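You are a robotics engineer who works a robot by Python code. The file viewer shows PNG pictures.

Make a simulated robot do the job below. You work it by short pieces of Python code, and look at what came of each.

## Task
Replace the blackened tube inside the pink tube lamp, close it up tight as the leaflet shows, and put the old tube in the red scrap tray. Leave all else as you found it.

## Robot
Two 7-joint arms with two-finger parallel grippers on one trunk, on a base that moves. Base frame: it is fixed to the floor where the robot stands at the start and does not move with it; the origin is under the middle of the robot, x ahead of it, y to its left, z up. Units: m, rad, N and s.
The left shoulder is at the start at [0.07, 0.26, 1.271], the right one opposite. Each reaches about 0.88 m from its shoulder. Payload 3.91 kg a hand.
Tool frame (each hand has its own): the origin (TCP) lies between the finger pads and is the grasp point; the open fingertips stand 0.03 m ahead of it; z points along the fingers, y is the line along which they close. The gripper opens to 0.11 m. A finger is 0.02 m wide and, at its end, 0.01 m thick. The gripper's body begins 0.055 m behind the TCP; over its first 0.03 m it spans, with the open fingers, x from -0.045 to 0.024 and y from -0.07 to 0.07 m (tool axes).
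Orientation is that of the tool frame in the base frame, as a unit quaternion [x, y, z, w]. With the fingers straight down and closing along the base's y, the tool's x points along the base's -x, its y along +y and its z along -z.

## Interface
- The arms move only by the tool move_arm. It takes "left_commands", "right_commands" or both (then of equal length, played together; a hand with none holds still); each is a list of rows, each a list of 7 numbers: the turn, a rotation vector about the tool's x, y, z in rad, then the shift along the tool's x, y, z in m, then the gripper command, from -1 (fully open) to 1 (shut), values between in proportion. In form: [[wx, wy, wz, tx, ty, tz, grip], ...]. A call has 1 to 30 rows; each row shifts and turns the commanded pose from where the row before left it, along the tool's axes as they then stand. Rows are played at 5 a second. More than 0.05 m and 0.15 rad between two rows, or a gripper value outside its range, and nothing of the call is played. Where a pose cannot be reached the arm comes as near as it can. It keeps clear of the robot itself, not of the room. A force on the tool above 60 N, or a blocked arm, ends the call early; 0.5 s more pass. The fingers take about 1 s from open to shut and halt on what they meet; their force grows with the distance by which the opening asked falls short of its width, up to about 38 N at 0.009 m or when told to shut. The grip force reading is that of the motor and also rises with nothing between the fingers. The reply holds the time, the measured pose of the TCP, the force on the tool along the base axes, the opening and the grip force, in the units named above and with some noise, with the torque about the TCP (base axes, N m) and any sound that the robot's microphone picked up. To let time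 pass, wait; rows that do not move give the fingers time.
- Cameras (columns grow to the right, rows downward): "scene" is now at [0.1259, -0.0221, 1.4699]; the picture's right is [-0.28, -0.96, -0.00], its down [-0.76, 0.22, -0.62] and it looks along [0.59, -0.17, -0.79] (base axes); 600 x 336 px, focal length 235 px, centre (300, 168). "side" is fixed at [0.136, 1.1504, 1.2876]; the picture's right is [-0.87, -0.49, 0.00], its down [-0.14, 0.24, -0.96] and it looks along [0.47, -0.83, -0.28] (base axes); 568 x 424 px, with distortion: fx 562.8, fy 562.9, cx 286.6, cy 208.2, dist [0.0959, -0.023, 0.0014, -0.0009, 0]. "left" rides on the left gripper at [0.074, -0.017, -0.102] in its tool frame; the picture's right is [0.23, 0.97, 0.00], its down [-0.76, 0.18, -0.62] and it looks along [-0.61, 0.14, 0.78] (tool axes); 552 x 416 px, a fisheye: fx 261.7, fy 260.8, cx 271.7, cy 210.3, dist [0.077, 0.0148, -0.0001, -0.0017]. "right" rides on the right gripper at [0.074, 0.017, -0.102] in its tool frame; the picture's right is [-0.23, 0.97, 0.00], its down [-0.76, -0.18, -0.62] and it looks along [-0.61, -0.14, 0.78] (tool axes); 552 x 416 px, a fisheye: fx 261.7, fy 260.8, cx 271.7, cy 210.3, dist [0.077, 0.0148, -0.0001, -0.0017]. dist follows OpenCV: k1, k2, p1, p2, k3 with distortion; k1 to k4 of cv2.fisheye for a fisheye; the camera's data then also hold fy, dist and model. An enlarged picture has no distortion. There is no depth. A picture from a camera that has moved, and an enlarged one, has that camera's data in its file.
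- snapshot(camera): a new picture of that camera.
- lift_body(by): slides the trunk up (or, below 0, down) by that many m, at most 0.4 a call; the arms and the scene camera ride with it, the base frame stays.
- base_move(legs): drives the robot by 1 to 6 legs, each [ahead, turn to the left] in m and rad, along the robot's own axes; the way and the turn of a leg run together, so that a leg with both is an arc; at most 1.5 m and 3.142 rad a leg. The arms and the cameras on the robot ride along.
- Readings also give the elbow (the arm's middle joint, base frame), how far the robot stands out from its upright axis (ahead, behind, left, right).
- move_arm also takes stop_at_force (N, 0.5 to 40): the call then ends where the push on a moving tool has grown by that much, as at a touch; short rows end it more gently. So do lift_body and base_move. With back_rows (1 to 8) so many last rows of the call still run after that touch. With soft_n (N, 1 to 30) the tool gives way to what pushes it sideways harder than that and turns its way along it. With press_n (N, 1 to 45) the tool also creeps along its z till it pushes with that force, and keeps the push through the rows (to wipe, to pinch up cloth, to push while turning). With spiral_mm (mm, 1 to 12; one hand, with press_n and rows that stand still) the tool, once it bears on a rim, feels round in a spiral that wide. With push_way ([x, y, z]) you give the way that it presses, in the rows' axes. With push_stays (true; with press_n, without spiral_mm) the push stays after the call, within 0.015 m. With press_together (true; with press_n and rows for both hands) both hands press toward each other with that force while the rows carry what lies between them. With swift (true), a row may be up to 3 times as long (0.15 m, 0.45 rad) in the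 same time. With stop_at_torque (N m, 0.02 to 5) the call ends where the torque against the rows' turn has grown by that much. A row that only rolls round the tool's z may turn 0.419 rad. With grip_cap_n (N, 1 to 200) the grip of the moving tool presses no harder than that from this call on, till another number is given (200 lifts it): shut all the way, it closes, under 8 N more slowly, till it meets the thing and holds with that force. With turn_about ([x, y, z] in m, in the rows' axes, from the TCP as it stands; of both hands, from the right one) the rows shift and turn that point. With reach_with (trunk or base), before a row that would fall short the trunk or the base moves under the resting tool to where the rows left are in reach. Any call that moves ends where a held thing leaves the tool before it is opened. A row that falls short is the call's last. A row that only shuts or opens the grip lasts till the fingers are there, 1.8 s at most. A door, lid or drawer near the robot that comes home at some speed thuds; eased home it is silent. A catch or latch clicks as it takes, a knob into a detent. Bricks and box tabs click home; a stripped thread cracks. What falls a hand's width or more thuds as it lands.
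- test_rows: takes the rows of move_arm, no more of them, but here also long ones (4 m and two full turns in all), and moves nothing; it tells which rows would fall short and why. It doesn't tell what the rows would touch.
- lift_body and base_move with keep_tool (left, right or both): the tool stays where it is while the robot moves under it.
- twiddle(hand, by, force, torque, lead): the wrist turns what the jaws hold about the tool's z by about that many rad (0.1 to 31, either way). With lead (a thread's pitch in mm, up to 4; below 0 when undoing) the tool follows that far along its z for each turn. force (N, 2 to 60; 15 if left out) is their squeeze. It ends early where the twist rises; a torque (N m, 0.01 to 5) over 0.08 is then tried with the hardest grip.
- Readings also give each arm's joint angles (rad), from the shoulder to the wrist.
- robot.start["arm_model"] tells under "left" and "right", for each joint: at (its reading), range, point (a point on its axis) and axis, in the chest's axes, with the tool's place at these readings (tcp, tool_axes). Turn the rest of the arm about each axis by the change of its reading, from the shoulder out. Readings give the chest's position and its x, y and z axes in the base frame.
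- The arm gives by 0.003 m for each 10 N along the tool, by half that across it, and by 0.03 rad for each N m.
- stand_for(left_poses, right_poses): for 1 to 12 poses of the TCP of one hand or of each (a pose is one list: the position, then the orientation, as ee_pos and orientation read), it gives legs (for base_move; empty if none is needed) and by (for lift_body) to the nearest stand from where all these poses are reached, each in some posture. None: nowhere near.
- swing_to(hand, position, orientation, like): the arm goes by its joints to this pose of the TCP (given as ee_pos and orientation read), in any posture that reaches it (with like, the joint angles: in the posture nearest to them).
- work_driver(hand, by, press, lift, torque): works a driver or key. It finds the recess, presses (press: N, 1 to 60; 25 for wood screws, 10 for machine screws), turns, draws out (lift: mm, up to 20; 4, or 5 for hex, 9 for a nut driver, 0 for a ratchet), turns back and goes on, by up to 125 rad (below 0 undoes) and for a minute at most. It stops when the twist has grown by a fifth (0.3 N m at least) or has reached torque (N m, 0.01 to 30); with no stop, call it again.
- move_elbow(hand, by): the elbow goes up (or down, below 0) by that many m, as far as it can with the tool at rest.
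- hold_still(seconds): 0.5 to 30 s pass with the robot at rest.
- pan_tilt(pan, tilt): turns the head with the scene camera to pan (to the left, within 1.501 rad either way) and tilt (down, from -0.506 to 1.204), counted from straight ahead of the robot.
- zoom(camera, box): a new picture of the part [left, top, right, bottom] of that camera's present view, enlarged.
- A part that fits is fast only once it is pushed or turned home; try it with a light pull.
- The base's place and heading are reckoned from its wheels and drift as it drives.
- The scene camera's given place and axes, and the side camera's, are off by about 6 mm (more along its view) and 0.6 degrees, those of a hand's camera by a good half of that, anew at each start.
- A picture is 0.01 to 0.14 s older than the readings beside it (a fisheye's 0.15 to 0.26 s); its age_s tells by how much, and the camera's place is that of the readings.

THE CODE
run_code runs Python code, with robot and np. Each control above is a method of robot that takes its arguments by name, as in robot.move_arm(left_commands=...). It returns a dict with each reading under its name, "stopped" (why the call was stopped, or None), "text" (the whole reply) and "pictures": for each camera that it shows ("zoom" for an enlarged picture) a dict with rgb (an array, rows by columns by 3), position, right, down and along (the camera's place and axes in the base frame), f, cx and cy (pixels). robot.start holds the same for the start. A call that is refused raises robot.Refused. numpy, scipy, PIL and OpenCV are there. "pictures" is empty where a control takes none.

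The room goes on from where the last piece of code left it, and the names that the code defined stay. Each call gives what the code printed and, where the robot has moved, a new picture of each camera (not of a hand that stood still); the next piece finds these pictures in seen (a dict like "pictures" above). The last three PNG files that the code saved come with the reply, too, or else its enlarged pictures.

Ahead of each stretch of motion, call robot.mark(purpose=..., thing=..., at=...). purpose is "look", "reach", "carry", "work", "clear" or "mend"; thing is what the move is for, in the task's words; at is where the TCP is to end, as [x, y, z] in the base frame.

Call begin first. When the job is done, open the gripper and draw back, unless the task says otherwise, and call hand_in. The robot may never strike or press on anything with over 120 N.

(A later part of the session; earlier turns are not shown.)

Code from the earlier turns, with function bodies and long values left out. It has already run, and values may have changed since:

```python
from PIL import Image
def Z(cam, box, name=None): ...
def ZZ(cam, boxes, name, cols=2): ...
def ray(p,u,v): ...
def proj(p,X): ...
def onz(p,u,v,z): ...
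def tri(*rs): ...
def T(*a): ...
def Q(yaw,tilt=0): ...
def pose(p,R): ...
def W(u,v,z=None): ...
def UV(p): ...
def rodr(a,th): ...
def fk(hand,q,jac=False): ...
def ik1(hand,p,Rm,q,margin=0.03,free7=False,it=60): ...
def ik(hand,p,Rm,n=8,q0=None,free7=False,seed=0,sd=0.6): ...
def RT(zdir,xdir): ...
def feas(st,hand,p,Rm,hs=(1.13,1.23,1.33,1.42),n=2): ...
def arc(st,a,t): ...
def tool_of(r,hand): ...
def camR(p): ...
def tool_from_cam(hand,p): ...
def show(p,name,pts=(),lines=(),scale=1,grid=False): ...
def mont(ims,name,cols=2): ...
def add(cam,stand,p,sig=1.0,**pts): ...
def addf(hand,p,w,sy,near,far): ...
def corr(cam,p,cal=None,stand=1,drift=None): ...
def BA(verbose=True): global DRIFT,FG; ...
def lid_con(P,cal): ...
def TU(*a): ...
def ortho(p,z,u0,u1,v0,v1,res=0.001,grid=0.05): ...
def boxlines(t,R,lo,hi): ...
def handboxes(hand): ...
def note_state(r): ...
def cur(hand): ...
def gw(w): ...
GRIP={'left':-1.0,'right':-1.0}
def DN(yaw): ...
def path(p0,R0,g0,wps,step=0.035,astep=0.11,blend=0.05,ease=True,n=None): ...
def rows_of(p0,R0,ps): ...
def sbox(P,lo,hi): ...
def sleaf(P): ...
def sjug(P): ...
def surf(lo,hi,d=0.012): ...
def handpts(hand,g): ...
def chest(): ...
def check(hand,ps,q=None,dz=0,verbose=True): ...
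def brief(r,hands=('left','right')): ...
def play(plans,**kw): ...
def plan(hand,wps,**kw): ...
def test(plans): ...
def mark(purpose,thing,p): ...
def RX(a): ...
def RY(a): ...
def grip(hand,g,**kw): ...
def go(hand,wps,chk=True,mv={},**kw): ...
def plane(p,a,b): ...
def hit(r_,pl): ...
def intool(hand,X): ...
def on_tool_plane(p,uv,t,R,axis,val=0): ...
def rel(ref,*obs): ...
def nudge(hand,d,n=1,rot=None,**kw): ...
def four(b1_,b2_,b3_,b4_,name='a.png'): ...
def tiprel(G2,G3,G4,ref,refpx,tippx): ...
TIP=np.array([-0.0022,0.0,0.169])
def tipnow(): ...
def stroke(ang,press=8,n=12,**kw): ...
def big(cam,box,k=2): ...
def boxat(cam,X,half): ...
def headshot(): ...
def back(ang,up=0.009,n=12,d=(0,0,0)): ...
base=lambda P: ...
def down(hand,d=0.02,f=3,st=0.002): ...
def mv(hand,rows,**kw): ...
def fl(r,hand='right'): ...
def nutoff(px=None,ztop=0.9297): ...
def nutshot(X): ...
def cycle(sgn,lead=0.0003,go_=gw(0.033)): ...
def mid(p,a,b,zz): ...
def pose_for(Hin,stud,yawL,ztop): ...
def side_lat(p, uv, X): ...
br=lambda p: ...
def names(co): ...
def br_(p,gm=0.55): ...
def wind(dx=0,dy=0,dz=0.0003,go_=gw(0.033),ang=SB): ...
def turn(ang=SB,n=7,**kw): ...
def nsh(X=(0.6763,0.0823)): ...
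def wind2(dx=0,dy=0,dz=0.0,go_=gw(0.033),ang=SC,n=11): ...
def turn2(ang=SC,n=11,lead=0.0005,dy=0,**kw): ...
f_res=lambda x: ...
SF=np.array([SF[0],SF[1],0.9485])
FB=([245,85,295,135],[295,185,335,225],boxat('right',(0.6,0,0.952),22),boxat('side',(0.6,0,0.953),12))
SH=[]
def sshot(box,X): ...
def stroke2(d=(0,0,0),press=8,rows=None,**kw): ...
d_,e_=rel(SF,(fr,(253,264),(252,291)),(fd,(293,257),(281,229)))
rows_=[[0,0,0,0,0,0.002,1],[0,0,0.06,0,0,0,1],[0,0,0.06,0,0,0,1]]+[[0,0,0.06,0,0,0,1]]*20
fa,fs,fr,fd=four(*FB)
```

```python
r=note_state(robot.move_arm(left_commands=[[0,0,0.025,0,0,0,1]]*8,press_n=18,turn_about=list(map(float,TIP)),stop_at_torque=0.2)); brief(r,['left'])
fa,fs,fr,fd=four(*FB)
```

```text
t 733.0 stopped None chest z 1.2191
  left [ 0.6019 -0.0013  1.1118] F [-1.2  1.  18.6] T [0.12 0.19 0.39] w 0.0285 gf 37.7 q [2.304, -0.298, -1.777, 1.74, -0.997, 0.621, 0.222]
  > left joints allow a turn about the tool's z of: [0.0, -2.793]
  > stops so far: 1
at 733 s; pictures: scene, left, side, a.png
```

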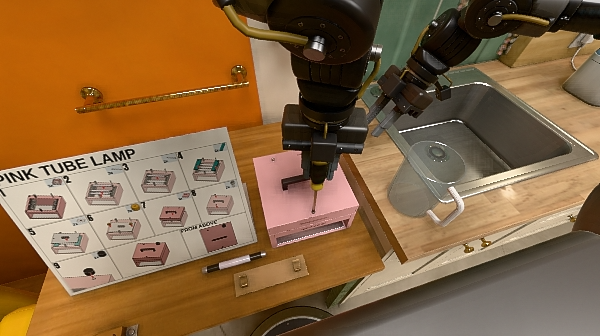

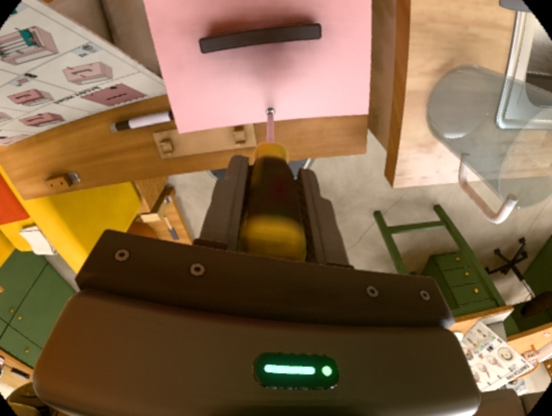

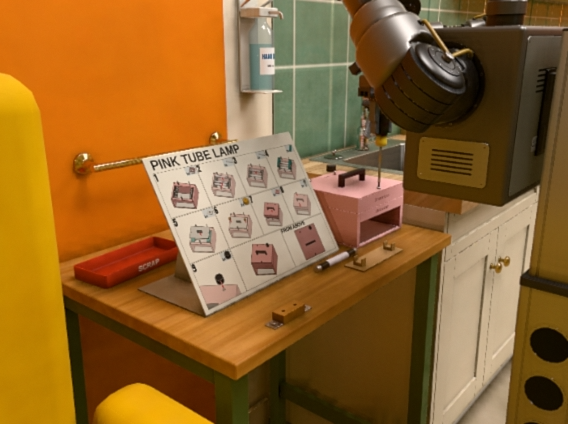

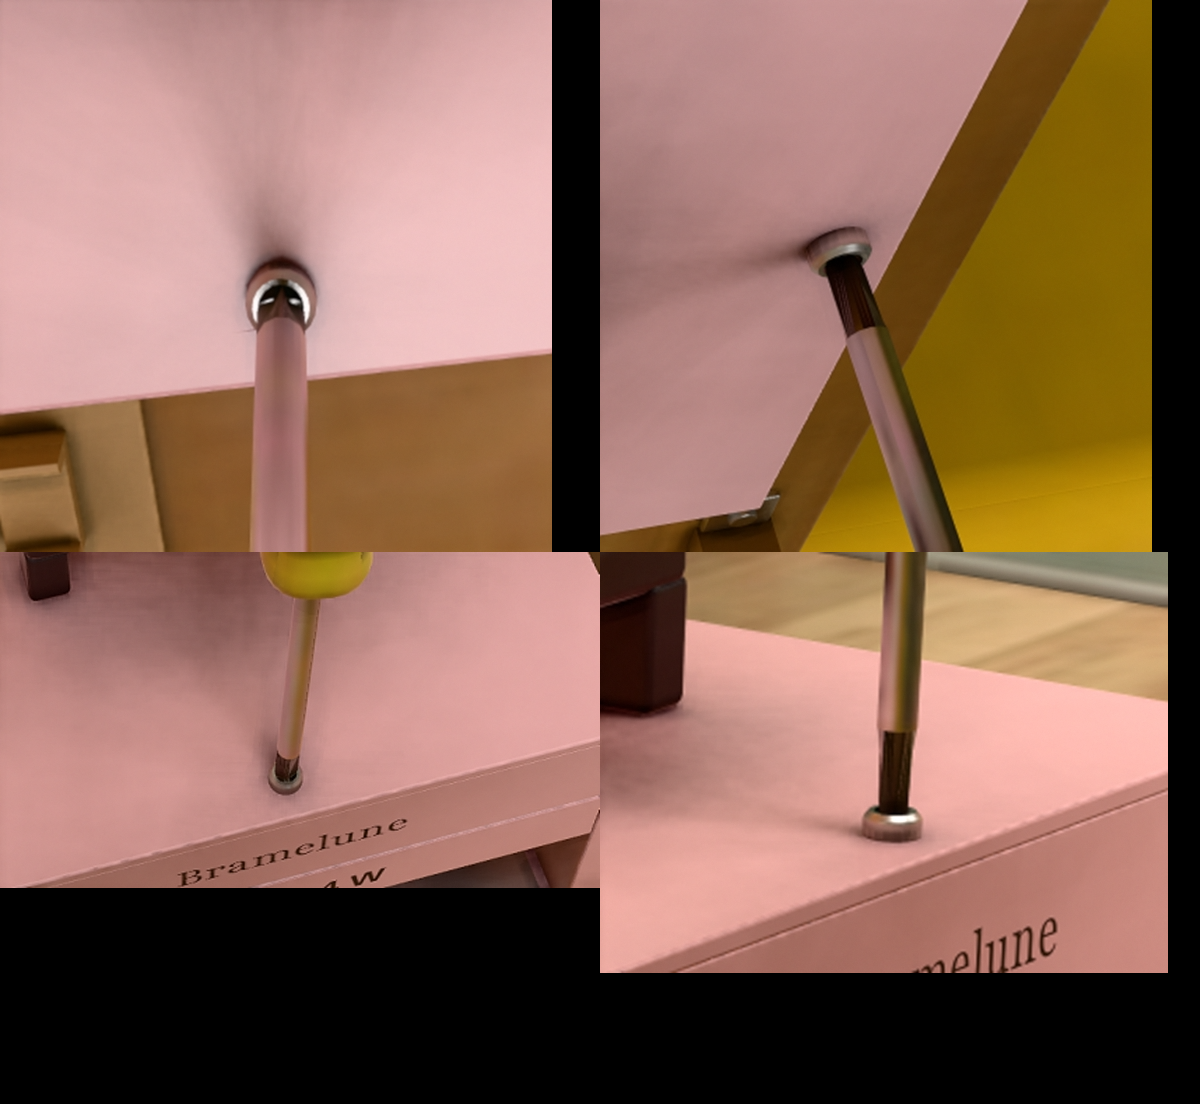

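```python
r=note_state(robot.move_arm(left_commands=[[0,0,0.04,0,0,0,1]]*8+[[0,0,0,0,0,0,1]]*2,press_n=20,turn_about=list(map(float,TIP)),stop_at_torque=0.16)); brief(r,['left'])
fa,fs,fr,fd=four(*FB)
```

```text
t 736.4 stopped stopped in row 8 (left hand): the torque grew by the amount asked; the commanded pose is now the measured one chest z 1.2186
  left [ 0.6034 -0.0026  1.1114] F [-1.9  0.6 -1. ] T [0.08 0.12 0.06] w 0.0285 gf 38.0 q [2.32, -0.311, -1.787, 1.731, -0.986, 0.637, -0.052]
  > left joints allow a turn about the tool's z of: [0.0, -3.142]
  > stops so far: 1
  > stopped in row 8 (left hand): the torque grew by the amount asked; the commanded pose is now the measured one
at 736 s; pictures: scene, left, side, a.png
```

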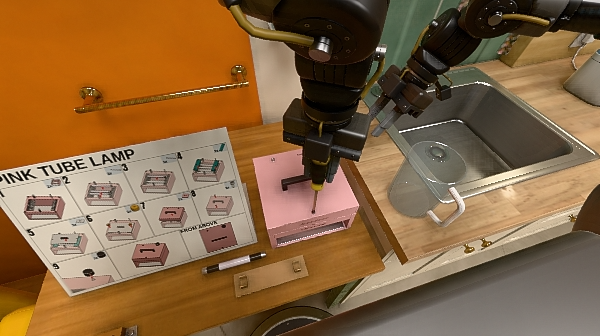

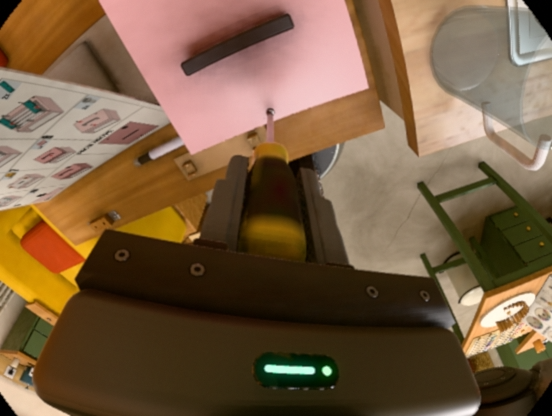

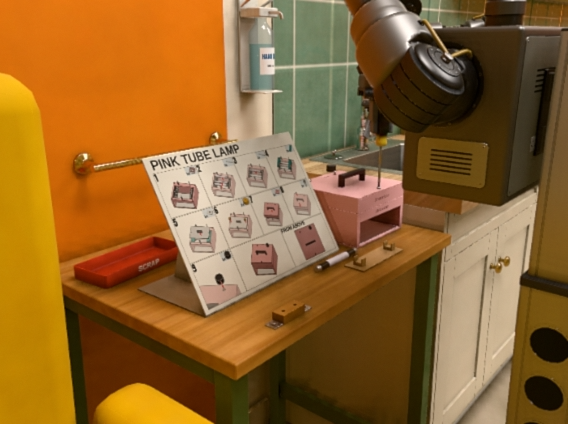

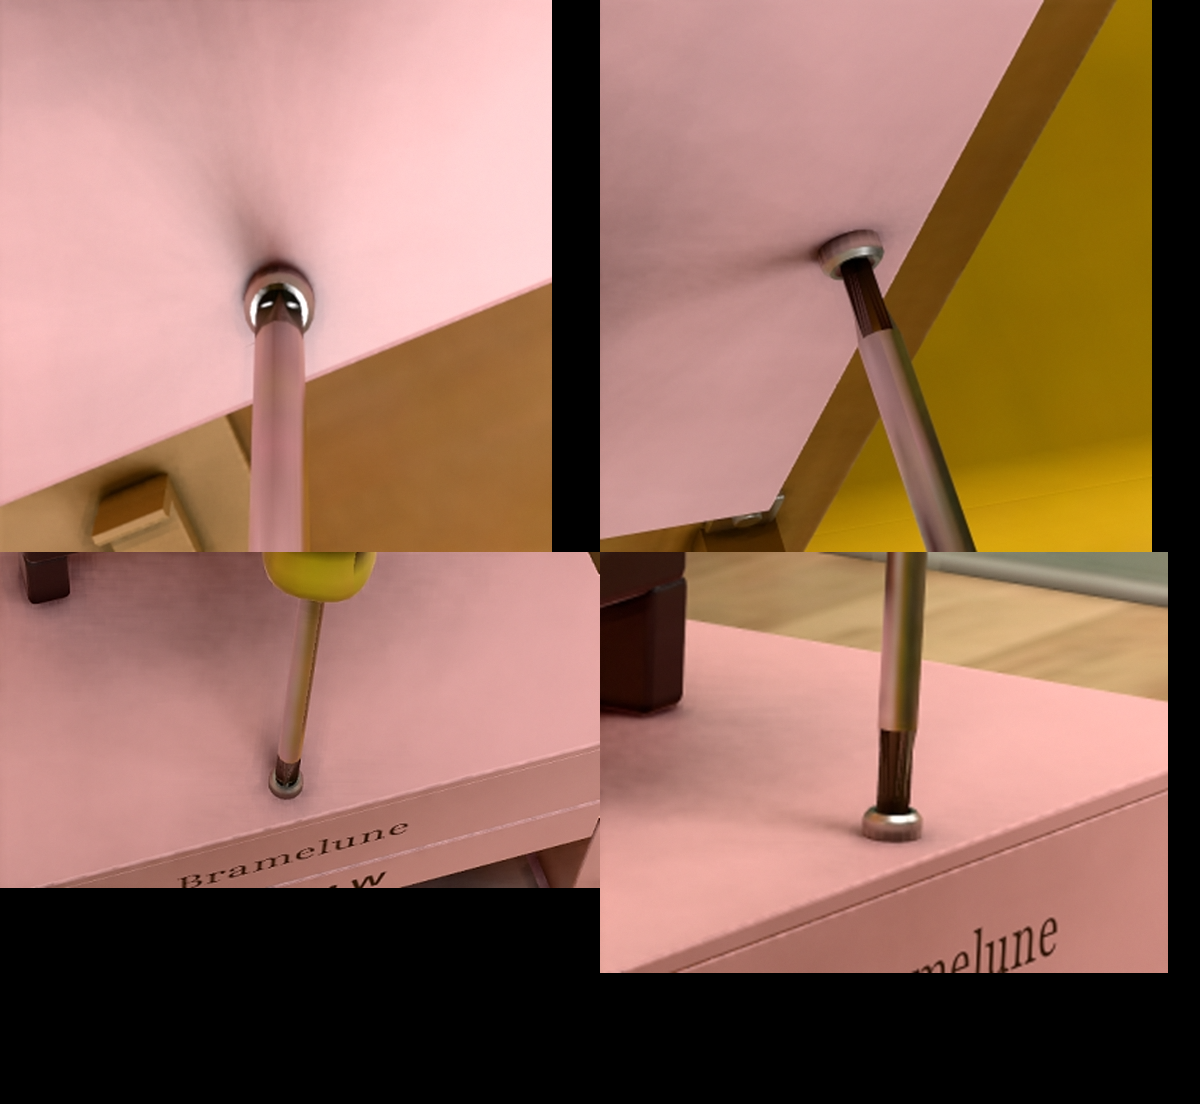

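```python
def rollpath(hand,wps,roll,Rfix=None,**kw):
    "rows along a path with a pure roll spread over it; a first small row mends the tilt"
    t,R=cur(hand); ps=path(t,R,GRIP[hand],[(w[0],None)+tuple(w[2:]) for w in wps],**kw); n=len(ps)
    w=np.ones(n); w[0]=0; w[1]=0.5; w[-1]=0.2; w[-2]=0.6; a=np.cumsum(w)/w.sum()*roll
    R0=R if Rfix is None else Rfix
    return (t,R,[(p,R0@rodr([0,0,1],float(x)),g) for (p,_,g),x in zip(ps,a)])
t,R=cur('left'); yaw_now=np.degrees(np.arctan2(-R[1,0],-R[0,0])); print(t,R[:,2],yaw_now)
SRr=np.array([0.7692,0.0530,0.9485]); Rd=DN(-20); Pd=SRr+[0,0,0.0075]-Rd@TIP
rollv=-np.radians((-20-yaw_now)%360); print(rollv)
pl=rollpath('left',[((t[0],t[1],1.168),None,None,0.025),((Pd[0]-0.004,Pd[1]-0.001,1.168),None,None,0.025),(Pd,None)],rollv,Rfix=DN(yaw_now),step=0.022)
check('left',pl[2]); print(np.array([p_+R_@TIP for p_,R_,_ in pl[2]]).round(3)); print(np.array(rows_of(*pl)).round(4))
test({'left':pl})
```

```text
[ 0.6014 -0.0038  1.1117] [-0.0056  0.0192 -0.9998] 143.91365318386534
-3.42235237014905
left 14 rows; ik fails [] q end [ 2.07 -0.21 -1.78  1.2  -1.46  0.56  2.62] elbow [0.647 0.266 1.386] near {}
[[ 0.6   -0.002  0.95 ]
 [ 0.599 -0.003  0.966]
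 [ 0.601 -0.003  0.986]
 [ 0.616  0.002  0.998]
 [ 0.636  0.008  0.999]
 [ 0.656  0.014  0.999]
 [ 0.676  0.021  0.999]
 [ 0.696  0.027  0.999]
 [ 0.716  0.034  0.999]
 [ 0.737  0.041  0.999]
 [ 0.756  0.048  0.996]
 [ 0.767  0.052  0.979]
 [ 0.768  0.053  0.963]
 [ 0.769  0.053  0.956]]
[[-0.0122  0.0159 -0.0001 -0.0001 -0.0001 -0.0073  1.    ]
 [ 0.      0.     -0.1514  0.      0.     -0.0156  1.    ]
 [ 0.      0.     -0.3029  0.0014 -0.0015 -0.0205  1.    ]
 [ 0.      0.     -0.3029  0.0136 -0.0076 -0.0122  1.    ]
 [ 0.      0.     -0.3029  0.0203 -0.0043 -0.0007  1.    ]
 [ 0.      0.     -0.3029  0.0207  0.0019  0.      1.    ]
 [ 0.      0.     -0.3029  0.0192  0.008   0.      1.    ]
 [ 0.      0.     -0.3029  0.0159  0.0134  0.      1.    ]
 [ 0.      0.     -0.3029  0.0112  0.0175  0.      1.    ]
 [ 0.      0.     -0.3029  0.0055  0.0201  0.      1.    ]
 [ 0.      0.     -0.3029 -0.0008  0.0203  0.0034  1.    ]
 [ 0.      0.     -0.3029 -0.0037  0.01    0.0169  1.    ]
 [ 0.      0.     -0.1817 -0.001   0.0011  0.0155  1.    ]
 [ 0.      0.     -0.0606 -0.0006  0.0004  0.0072  1.    ]]
every row is in reach
at 736 s; pictures: scene, side
```

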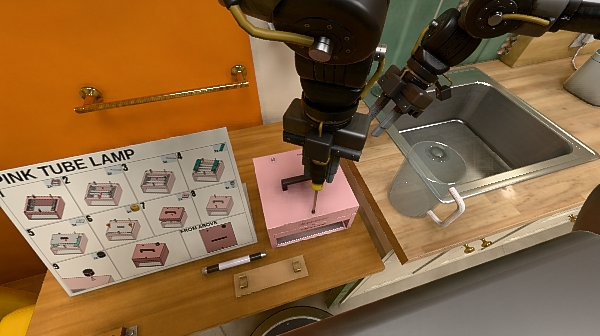

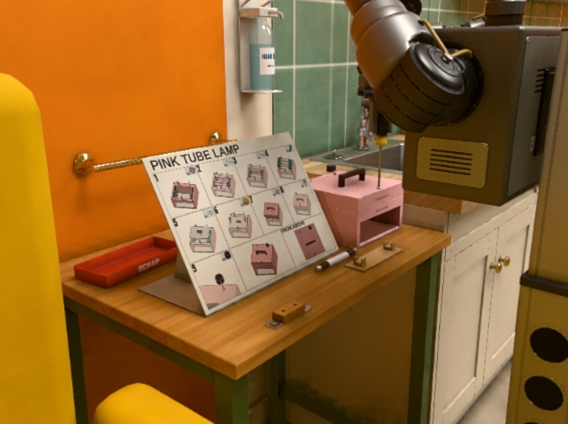

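```python
def rollpath(hand,wps,roll,Rfix=None,**kw):
    t,R=cur(hand); ps=path(t,R,GRIP[hand],[(w[0],None)+tuple(w[2:]) for w in wps],**kw); n=len(ps)
    w=np.ones(n); w[0]=0; w[1]=0; w[2]=0.6; w[-1]=0.2; w[-2]=0.6; a=np.cumsum(w)/w.sum()*roll
    R0=R if Rfix is None else Rfix
    return (t,R,[(p,(R if i==0 else R0)@rodr([0,0,1],float(x)),g) for i,((p,_,g),x) in enumerate(zip(ps,a))])
Pd=SRr+[0,0,0.0085]-Rd@TIP
pl=rollpath('left',[((t[0],t[1],1.168),None,None,0.025),((Pd[0]-0.004,Pd[1]-0.001,1.168),None,None,0.025),(Pd,None)],rollv,Rfix=DN(yaw_now),step=0.022)
print(np.abs(np.array(rows_of(*pl))[:,2]).max())
mark('reach','rear lid screw',Pd)
r=play({'left':pl}); print(cur('left'),tipnow())
RB=([245,85,295,135],[252,137,292,177],boxat('right',(0.769,0.053,0.952),20),boxat('side',(0.769,0.053,0.953),12))
fa,fs,fr,fd=four(*RB)
q2b=corr('side',Z('side',boxat('side',(0.6,0,0.946),10),'b.png'),stand=0)
```

```text
0.32907234328356266
Traceback (most recent call last):
  File "code201", line 10, in <module>
    r=play({'left':pl}); print(cur('left'),tipnow())
  File "code27", line 92, in play
    r=note_state(robot.move_arm(**{h+'_commands':v[i:i+30] for h,v in R_.items()},**kw))
                 ~~~~~~~~~~~~~~^^^^^^^^^^^^^^^^^^^^^^^^^^^^^^^^^^^^^^^^^^^^^^^^^^^^^^^^
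Refused: row 3 steps farther than a row can; nothing moved
at 736 s; pictures: scene, side
```

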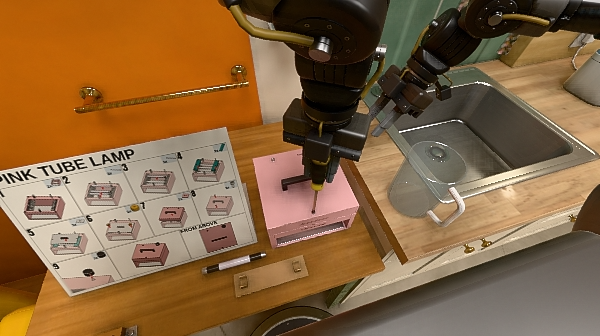

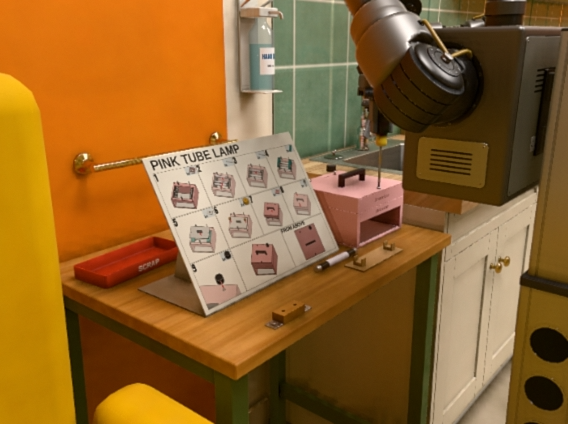

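```python
pl=rollpath('left',[((t[0],t[1],1.168),None,None,0.025),((Pd[0]-0.004,Pd[1]-0.001,1.168),None,None,0.025),(Pd,None)],rollv,Rfix=DN(yaw_now),n=28)
# keep the first two rows a straight lift out of the recess
p0_,R0_,ps_=pl; ps_[0]=(p0_+[0,0,0.005],ps_[0][1],1); ps_[1]=(p0_+[0,0,0.012],ps_[1][1],1); ps_[2]=(p0_+[0,0,0.02],ps_[2][1],1)
rw_=np.array(rows_of(*pl)); print(np.abs(rw_[:,2]).max(),rw_[:6].round(4))
r=play({'left':pl}); print(cur('left'),tipnow())
RB=([245,85,295,135],[252,137,292,177],boxat('right',(0.769,0.053,0.952),20),boxat('side',(0.769,0.053,0.953),12))
fa,fs,fr,fd=four(*RB)
q2b=corr('side',Z('side',boxat('side',(0.6,0,0.946),10),'b.png'),stand=0)
```

```text
0.14026034303889606 [[ 0.      0.      0.     -0.0001 -0.0001 -0.005   1.    ]
 [-0.0122  0.0159 -0.0001 -0.0001 -0.0001 -0.007   1.    ]
 [ 0.      0.     -0.0842  0.      0.     -0.008   1.    ]
 [ 0.      0.     -0.1403  0.     -0.     -0.0099  1.    ]
 [ 0.      0.     -0.1403  0.0006 -0.0006 -0.0096  1.    ]
 [ 0.      0.     -0.1403  0.0032 -0.0022 -0.0088  1.    ]]
t 742.5 stopped None chest z 1.2205
  left [0.7667 0.0528 1.1241] F [-0.1  0.5 -1. ] T [-0.01 -0.02 -0.01] w 0.0285 gf 37.8 q [2.143, -0.22, -1.916, 1.271, -1.285, 0.665, 2.714]
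  > left joints allow a turn about the tool's z of: [2.269, -0.349]
  > stops so far: 1
(array([0.7665, 0.0531, 1.1249]), array([[-0.9406,  0.3394,  0.0047],
       [ 0.3394,  0.9407,  0.0002],
       [-0.0044,  0.0018, -1.    ]])) [0.7694 0.0524 0.9559]
at 743 s; pictures: scene, left, side, a.png, b.png
```

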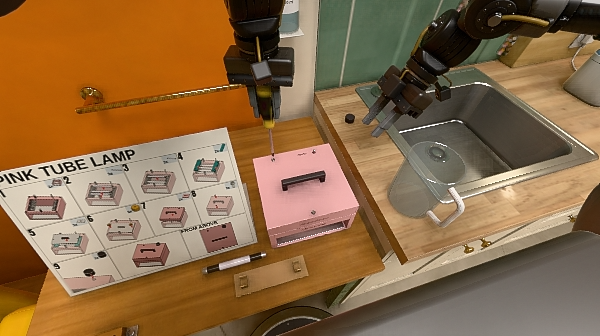

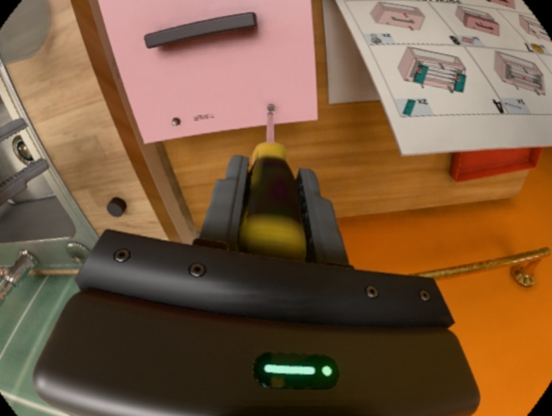

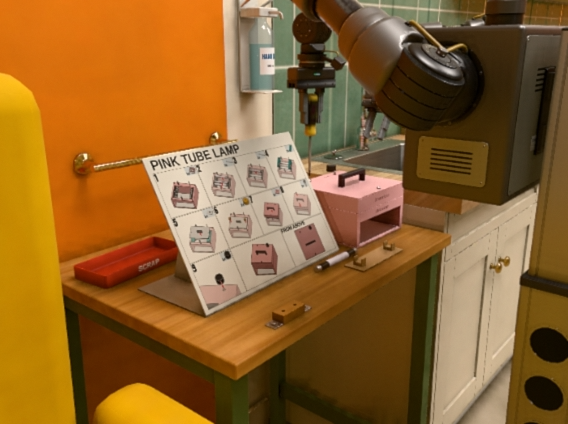

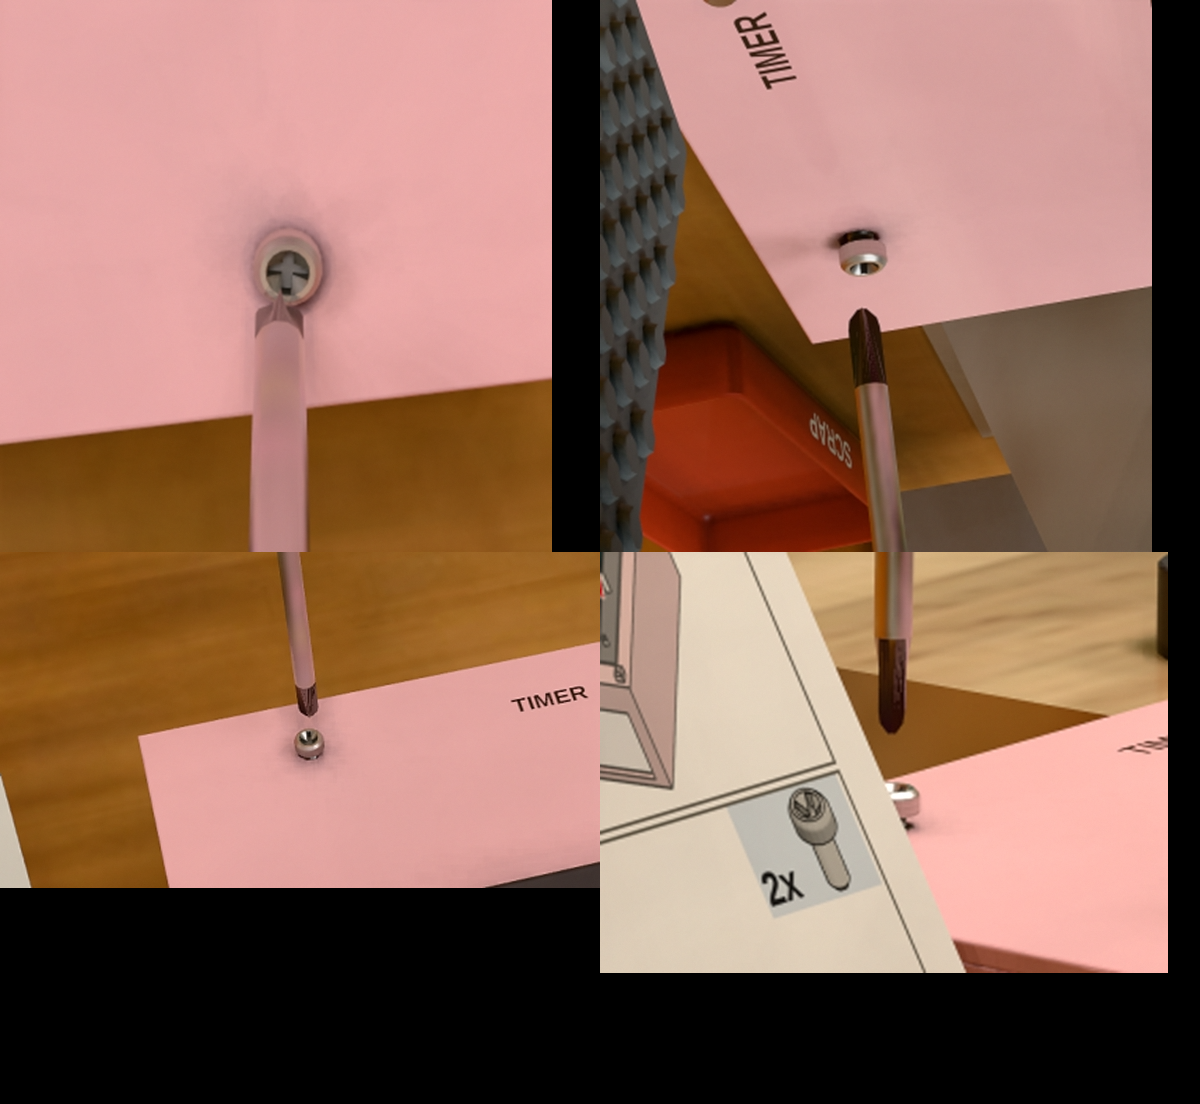

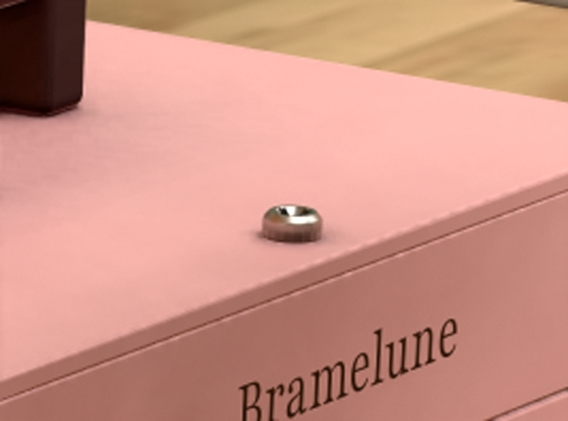

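```python
d_,e_=rel(SRr,(fr,(263,268),(262,309)),(fs,(309,186),(309,163)),(fd,(292,237),(291.5,182))); print(d_,e_)
print(robot.test_rows(left_commands=[[0,0,0,0,0,0.011,1]]+[[0,0,4.712/12,0,0,0,1]]*12)['text'])
t,R=cur('left'); ps=[(t-[0,0,0.011],R@rodr([0,0,1],a_),1) for a_ in np.linspace(0,4.712,13)]; check('left',ps)
dd_=R.T@np.array([-d_[0]*0.85,-d_[1]*0.85,-0.002])
mark('work','rear lid screw',t+[-d_[0],-d_[1],-0.011])
r=mv('left',[[0,0,0,*dd_,1]]+[[0,0,0,0,0,0.002,1]]*4,stop_at_force=5); fl(r,'left'); print(tipnow())
fa,fs,fr,fd=four(*RB)
```

```text
[ 0.0011 -0.0011  0.0088] [0.0002, 0.0003, 0.0001]
every row is in reach
left 13 rows; ik fails [] q end [ 2.45 -0.38 -2.56  1.47 -0.18  0.89 -1.38] elbow [0.564 0.22  1.471] near {}
z 1.1161 F [-0.4  0.1 -1.5] T [0.01 0.02 0.01] w 0.0285 gf 38.2 None 
[0.7689 0.0527 0.9471]
at 744 s; pictures: scene, left, side, a.png
```

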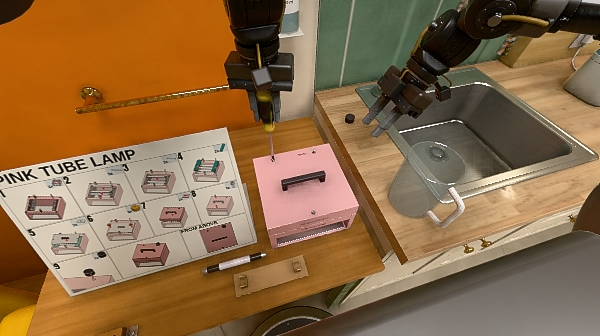

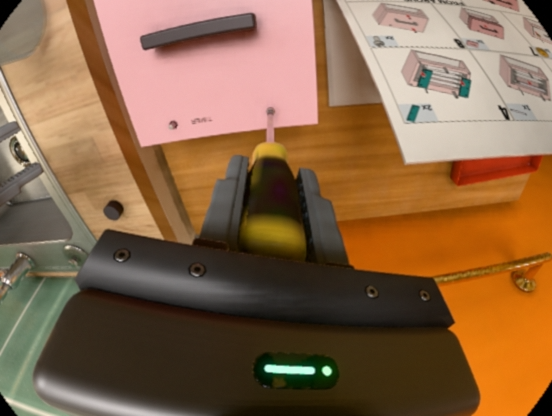

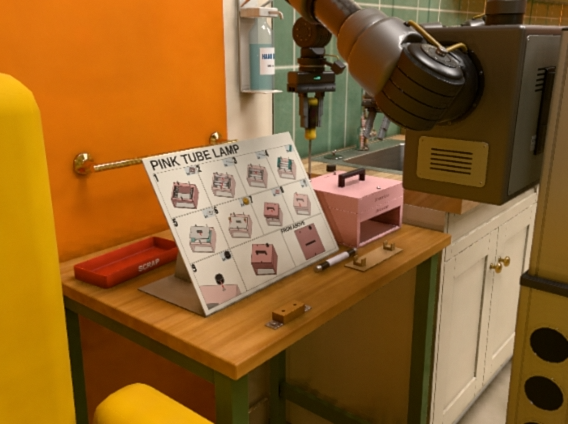

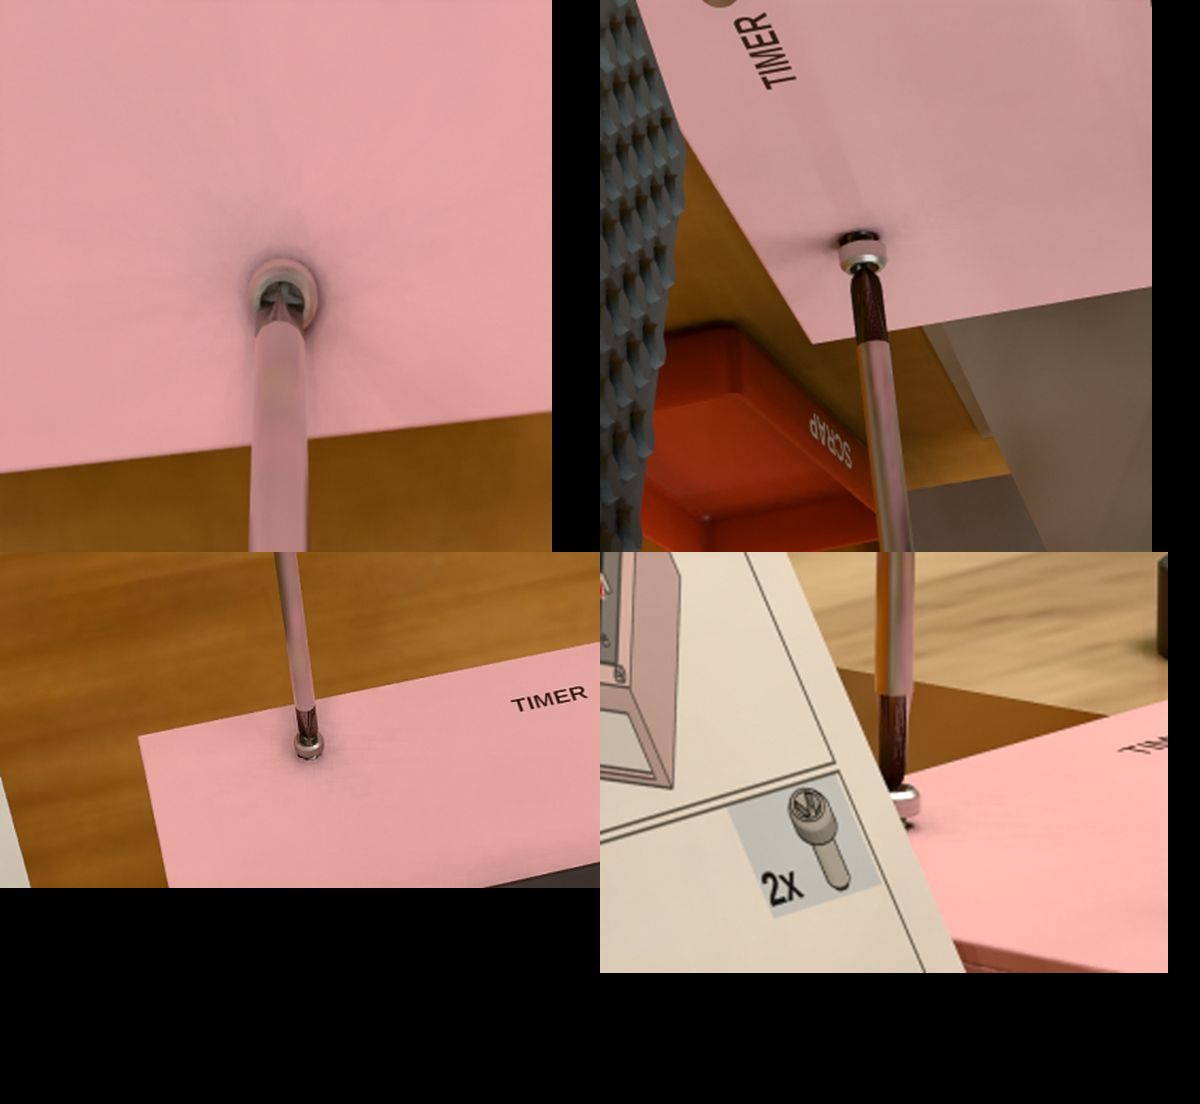

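```python
def rshot():
    p=Z('right',RB[2]); return Image.fromarray(p['rgb']).crop((190,190,340,340)).resize((300,300),Image.LANCZOS)
SH=[rshot()]
r=note_state(robot.move_arm(left_commands=[[0,0,0,0,0,0.002,1],[0,0,0,0,0,0,1]]+[[0,0,4.712/12,0,0,0,1]]*12,press_n=8,turn_about=list(map(float,TIP)))); brief(r,['left']); SH.append(rshot())
if not r['stopped']:
    r=back(-4.712,up=0.008); print(tipnow())
fa,fs,fr,fd=four(*RB); mont(SH,'b.png',cols=4)
```

```text
t 747.3 stopped None chest z 1.22
  left [0.7669 0.0526 1.1136] F [-0.6  1.8  7.3] T [ 0.15  0.09 -0.01] w 0.0285 gf 38.2 q [2.349, -0.3, -2.335, 1.421, -0.606, 0.86, -1.625]
  > left joints allow a turn about the tool's z of: [0.0, -5.061]
  > stops so far: 1
t 750.6 stopped None chest z 1.2196
  left [0.7668 0.053  1.1168] F [ 0.1  1.1 -1.1] T [ 0.   -0.02  0.01] w 0.0285 gf 38.1 q [2.124, -0.213, -1.904, 1.285, -1.288, 0.639, 2.723]
  > left joints allow a turn about the tool's z of: [2.443, -0.349]
  > stops so far: 1
[0.7675 0.0538 0.9473]
at 751 s; pictures: scene, side, a.png, b.png
```

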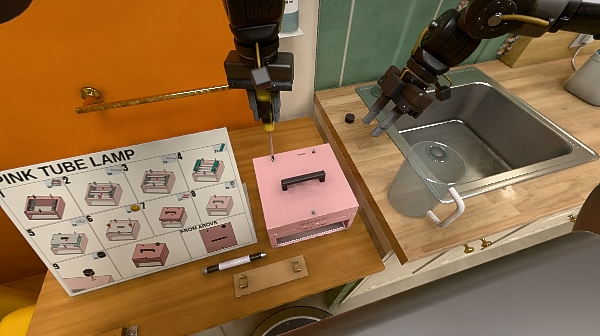

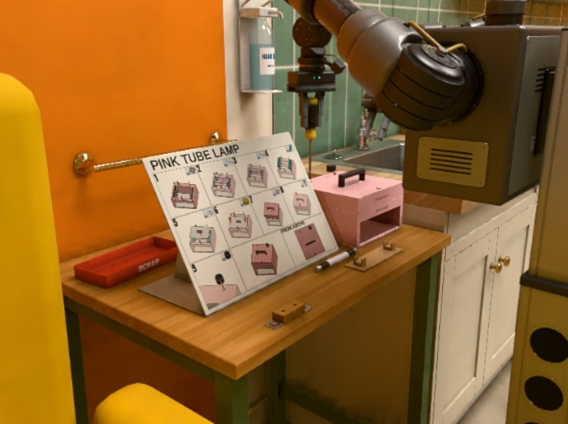

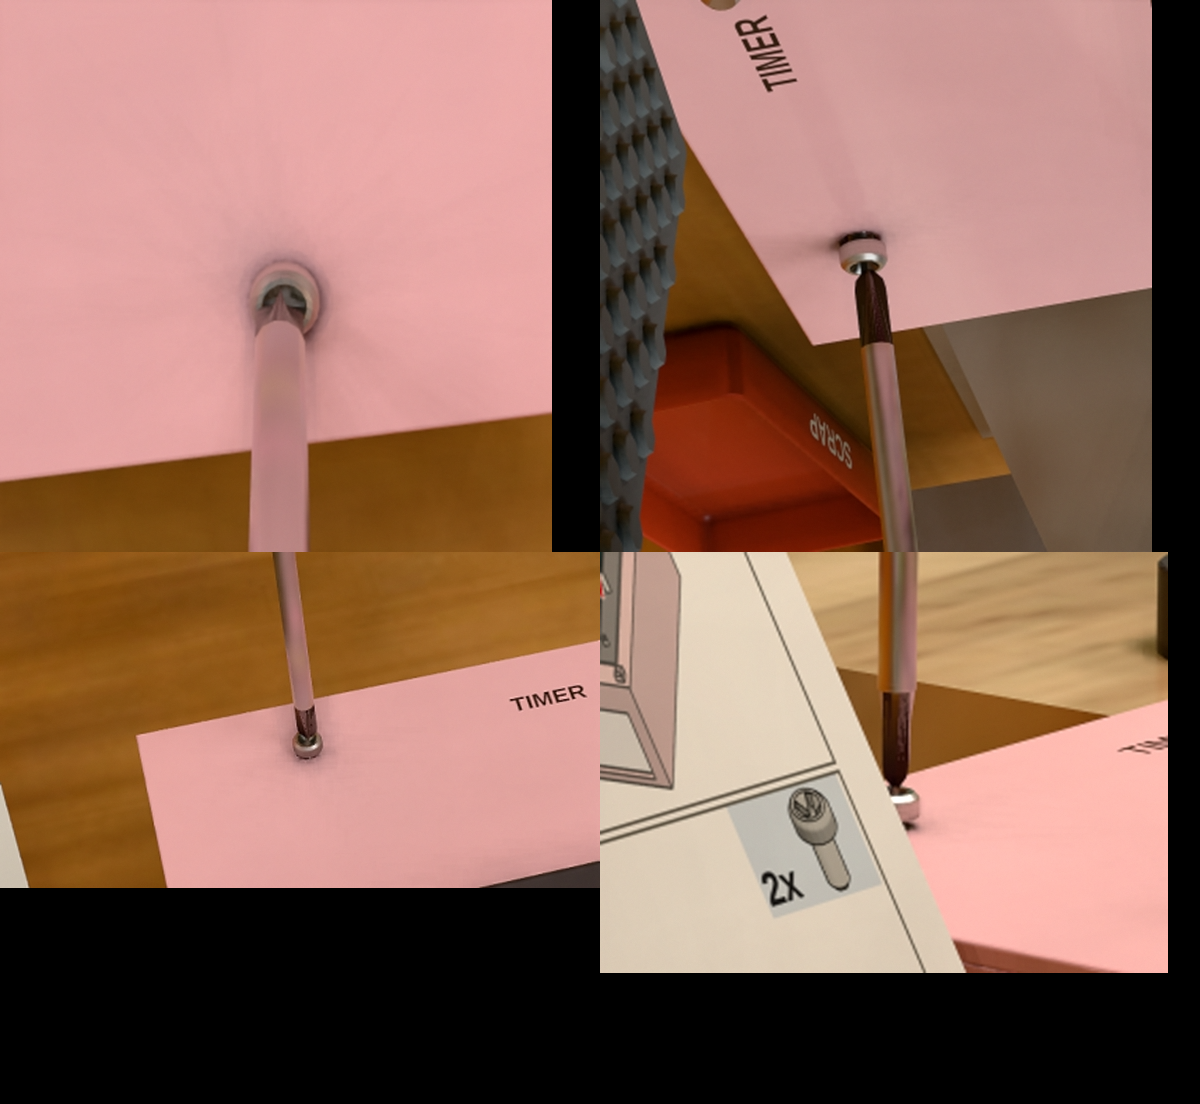

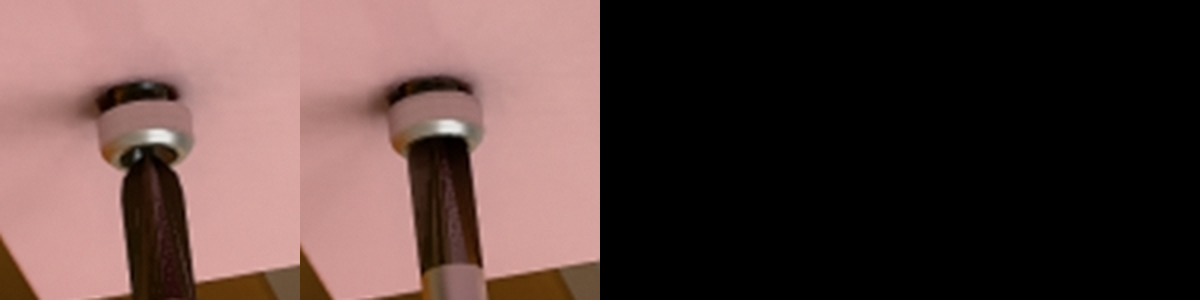

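```python
d_,e_=rel(SRr,(fr,(263,267),(269,269)),(fs,(307,186),(307,186)),(fd,(292,241),(296.5,235))); print(d_,e_)
r=stroke2(-d_*0.7); SH.append(rshot())
if not r['stopped']:
    r=back(-4.712,up=0.0095); print(tipnow())
fa,fs,fr,fd=four(*RB); mont(SH,'b.png',cols=4)
```

```text
[-0.0009 -0.      0.0009] [0.0003, 0.0002, 0.0002]
t 754.2 stopped None chest z 1.2206
  left [0.7668 0.0512 1.1135] F [-0.   1.1  6.6] T [ 0.17  0.05 -0.03] w 0.0285 gf 38.6 q [2.347, -0.302, -2.332, 1.421, -0.614, 0.855, -1.628]
  > left joints allow a turn about the tool's z of: [0.0, -5.061]
  > stops so far: 1
t 757.5 stopped None chest z 1.2213
  left [0.7668 0.0556 1.1181] F [ 0.   0.4 -0.6] T [0.02 0.   0.03] w 0.0285 gf 37.8 q [2.121, -0.208, -1.897, 1.288, -1.29, 0.634, 2.717]
  > left joints allow a turn about the tool's z of: [2.443, -0.349]
  > stops so far: 1
[0.7685 0.0543 0.9492]
at 758 s; pictures: scene, side, a.png, b.png
```

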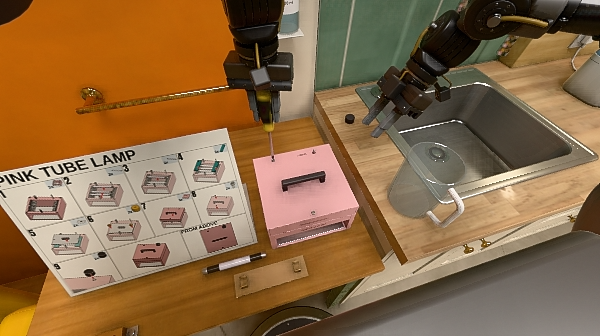

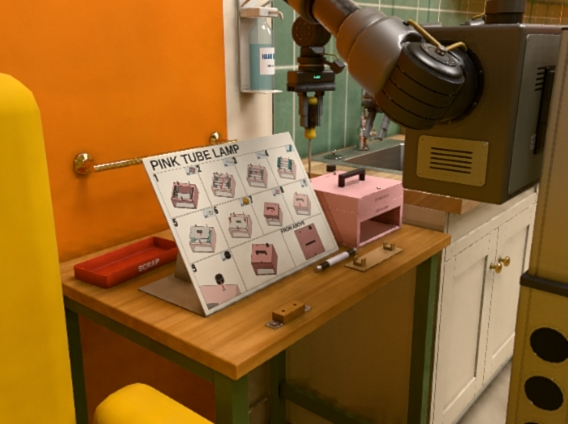

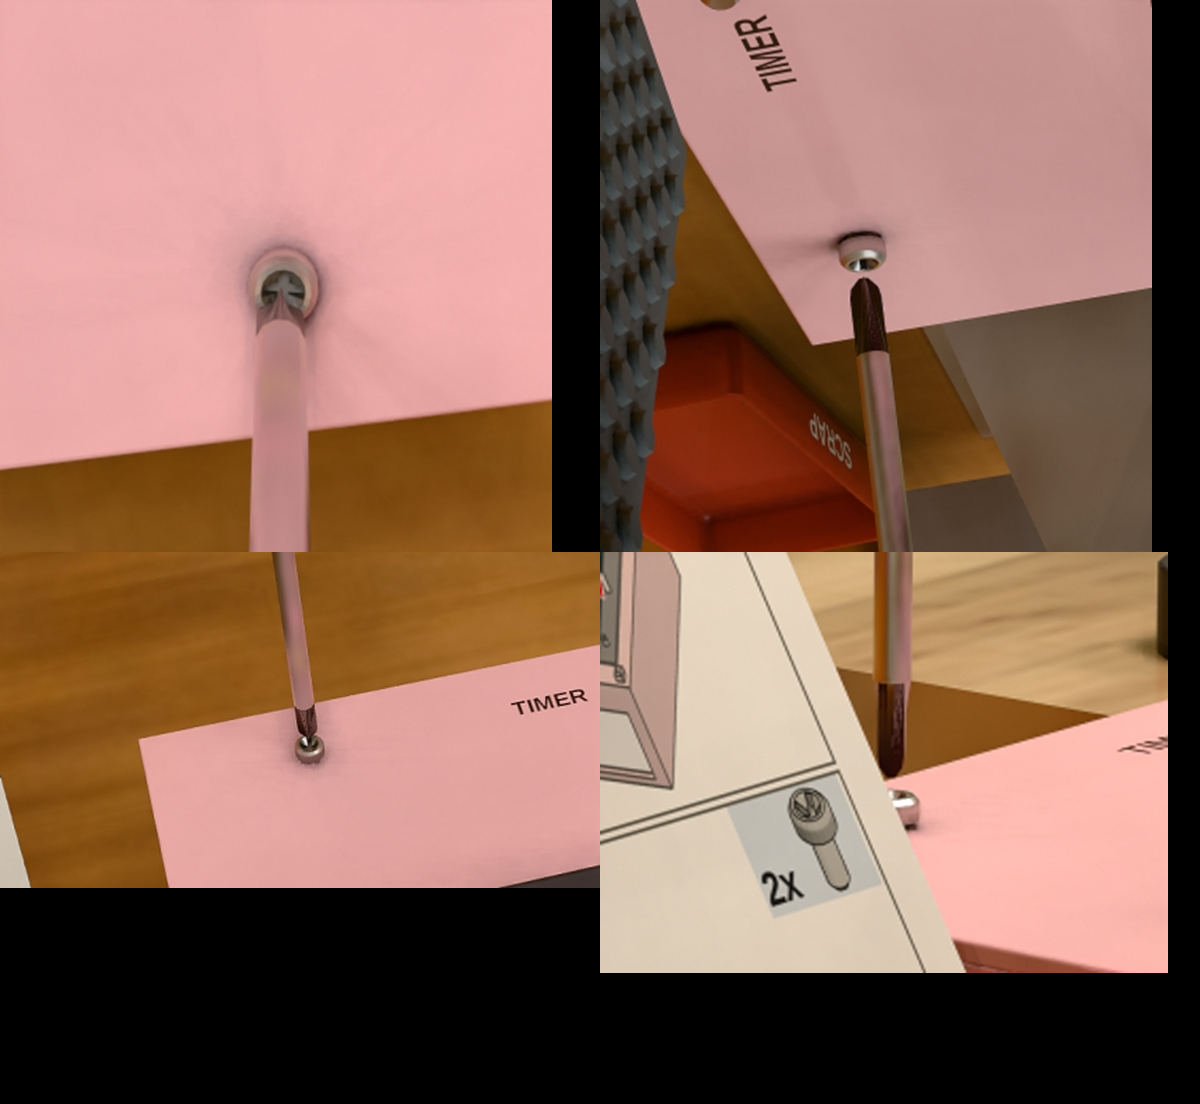

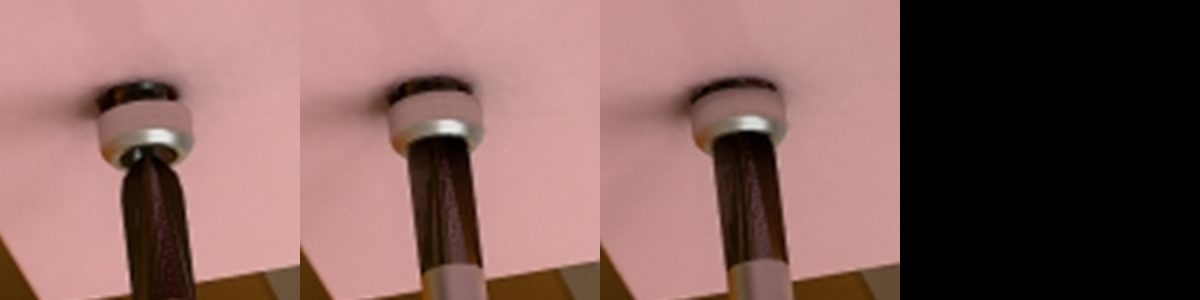

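```python
d_,e_=rel(SRr,(fr,(262,264),(264,278)),(fs,(309,191),(308,185)),(fd,(292,244),(291,226))); print(d_,e_)
r=stroke2(-d_*0.5,stop_at_torque=0.25); SH.append(rshot())
if not r['stopped']:
    r=back(-4.712,up=0.0095); print(tipnow())
fa,fs,fr,fd=four(*RB); mont(SH,'b.png',cols=4)
```

```text
[0.     0.0001 0.0029] [0.0001, 0.0001, 0.0001]
t 761.2 stopped None chest z 1.222
  left [0.7684 0.0518 1.1115] F [-0.1  1.2  7.1] T [0.22 0.12 0.  ] w 0.0285 gf 37.7 q [2.342, -0.302, -2.334, 1.417, -0.614, 0.857, -1.628]
  > left joints allow a turn about the tool's z of: [0.0, -5.061]
  > stops so far: 1
t 764.4 stopped None chest z 1.2219
  left [0.7661 0.0525 1.118 ] F [-0.  -0.4 -0.2] T [-0.02  0.03  0.  ] w 0.0285 gf 37.8 q [2.122, -0.213, -1.901, 1.285, -1.288, 0.637, 2.723]
  > left joints allow a turn about the tool's z of: [2.443, -0.349]
  > stops so far: 1
[0.768  0.0529 0.95  ]
at 764 s; pictures: scene, side, a.png, b.png
```

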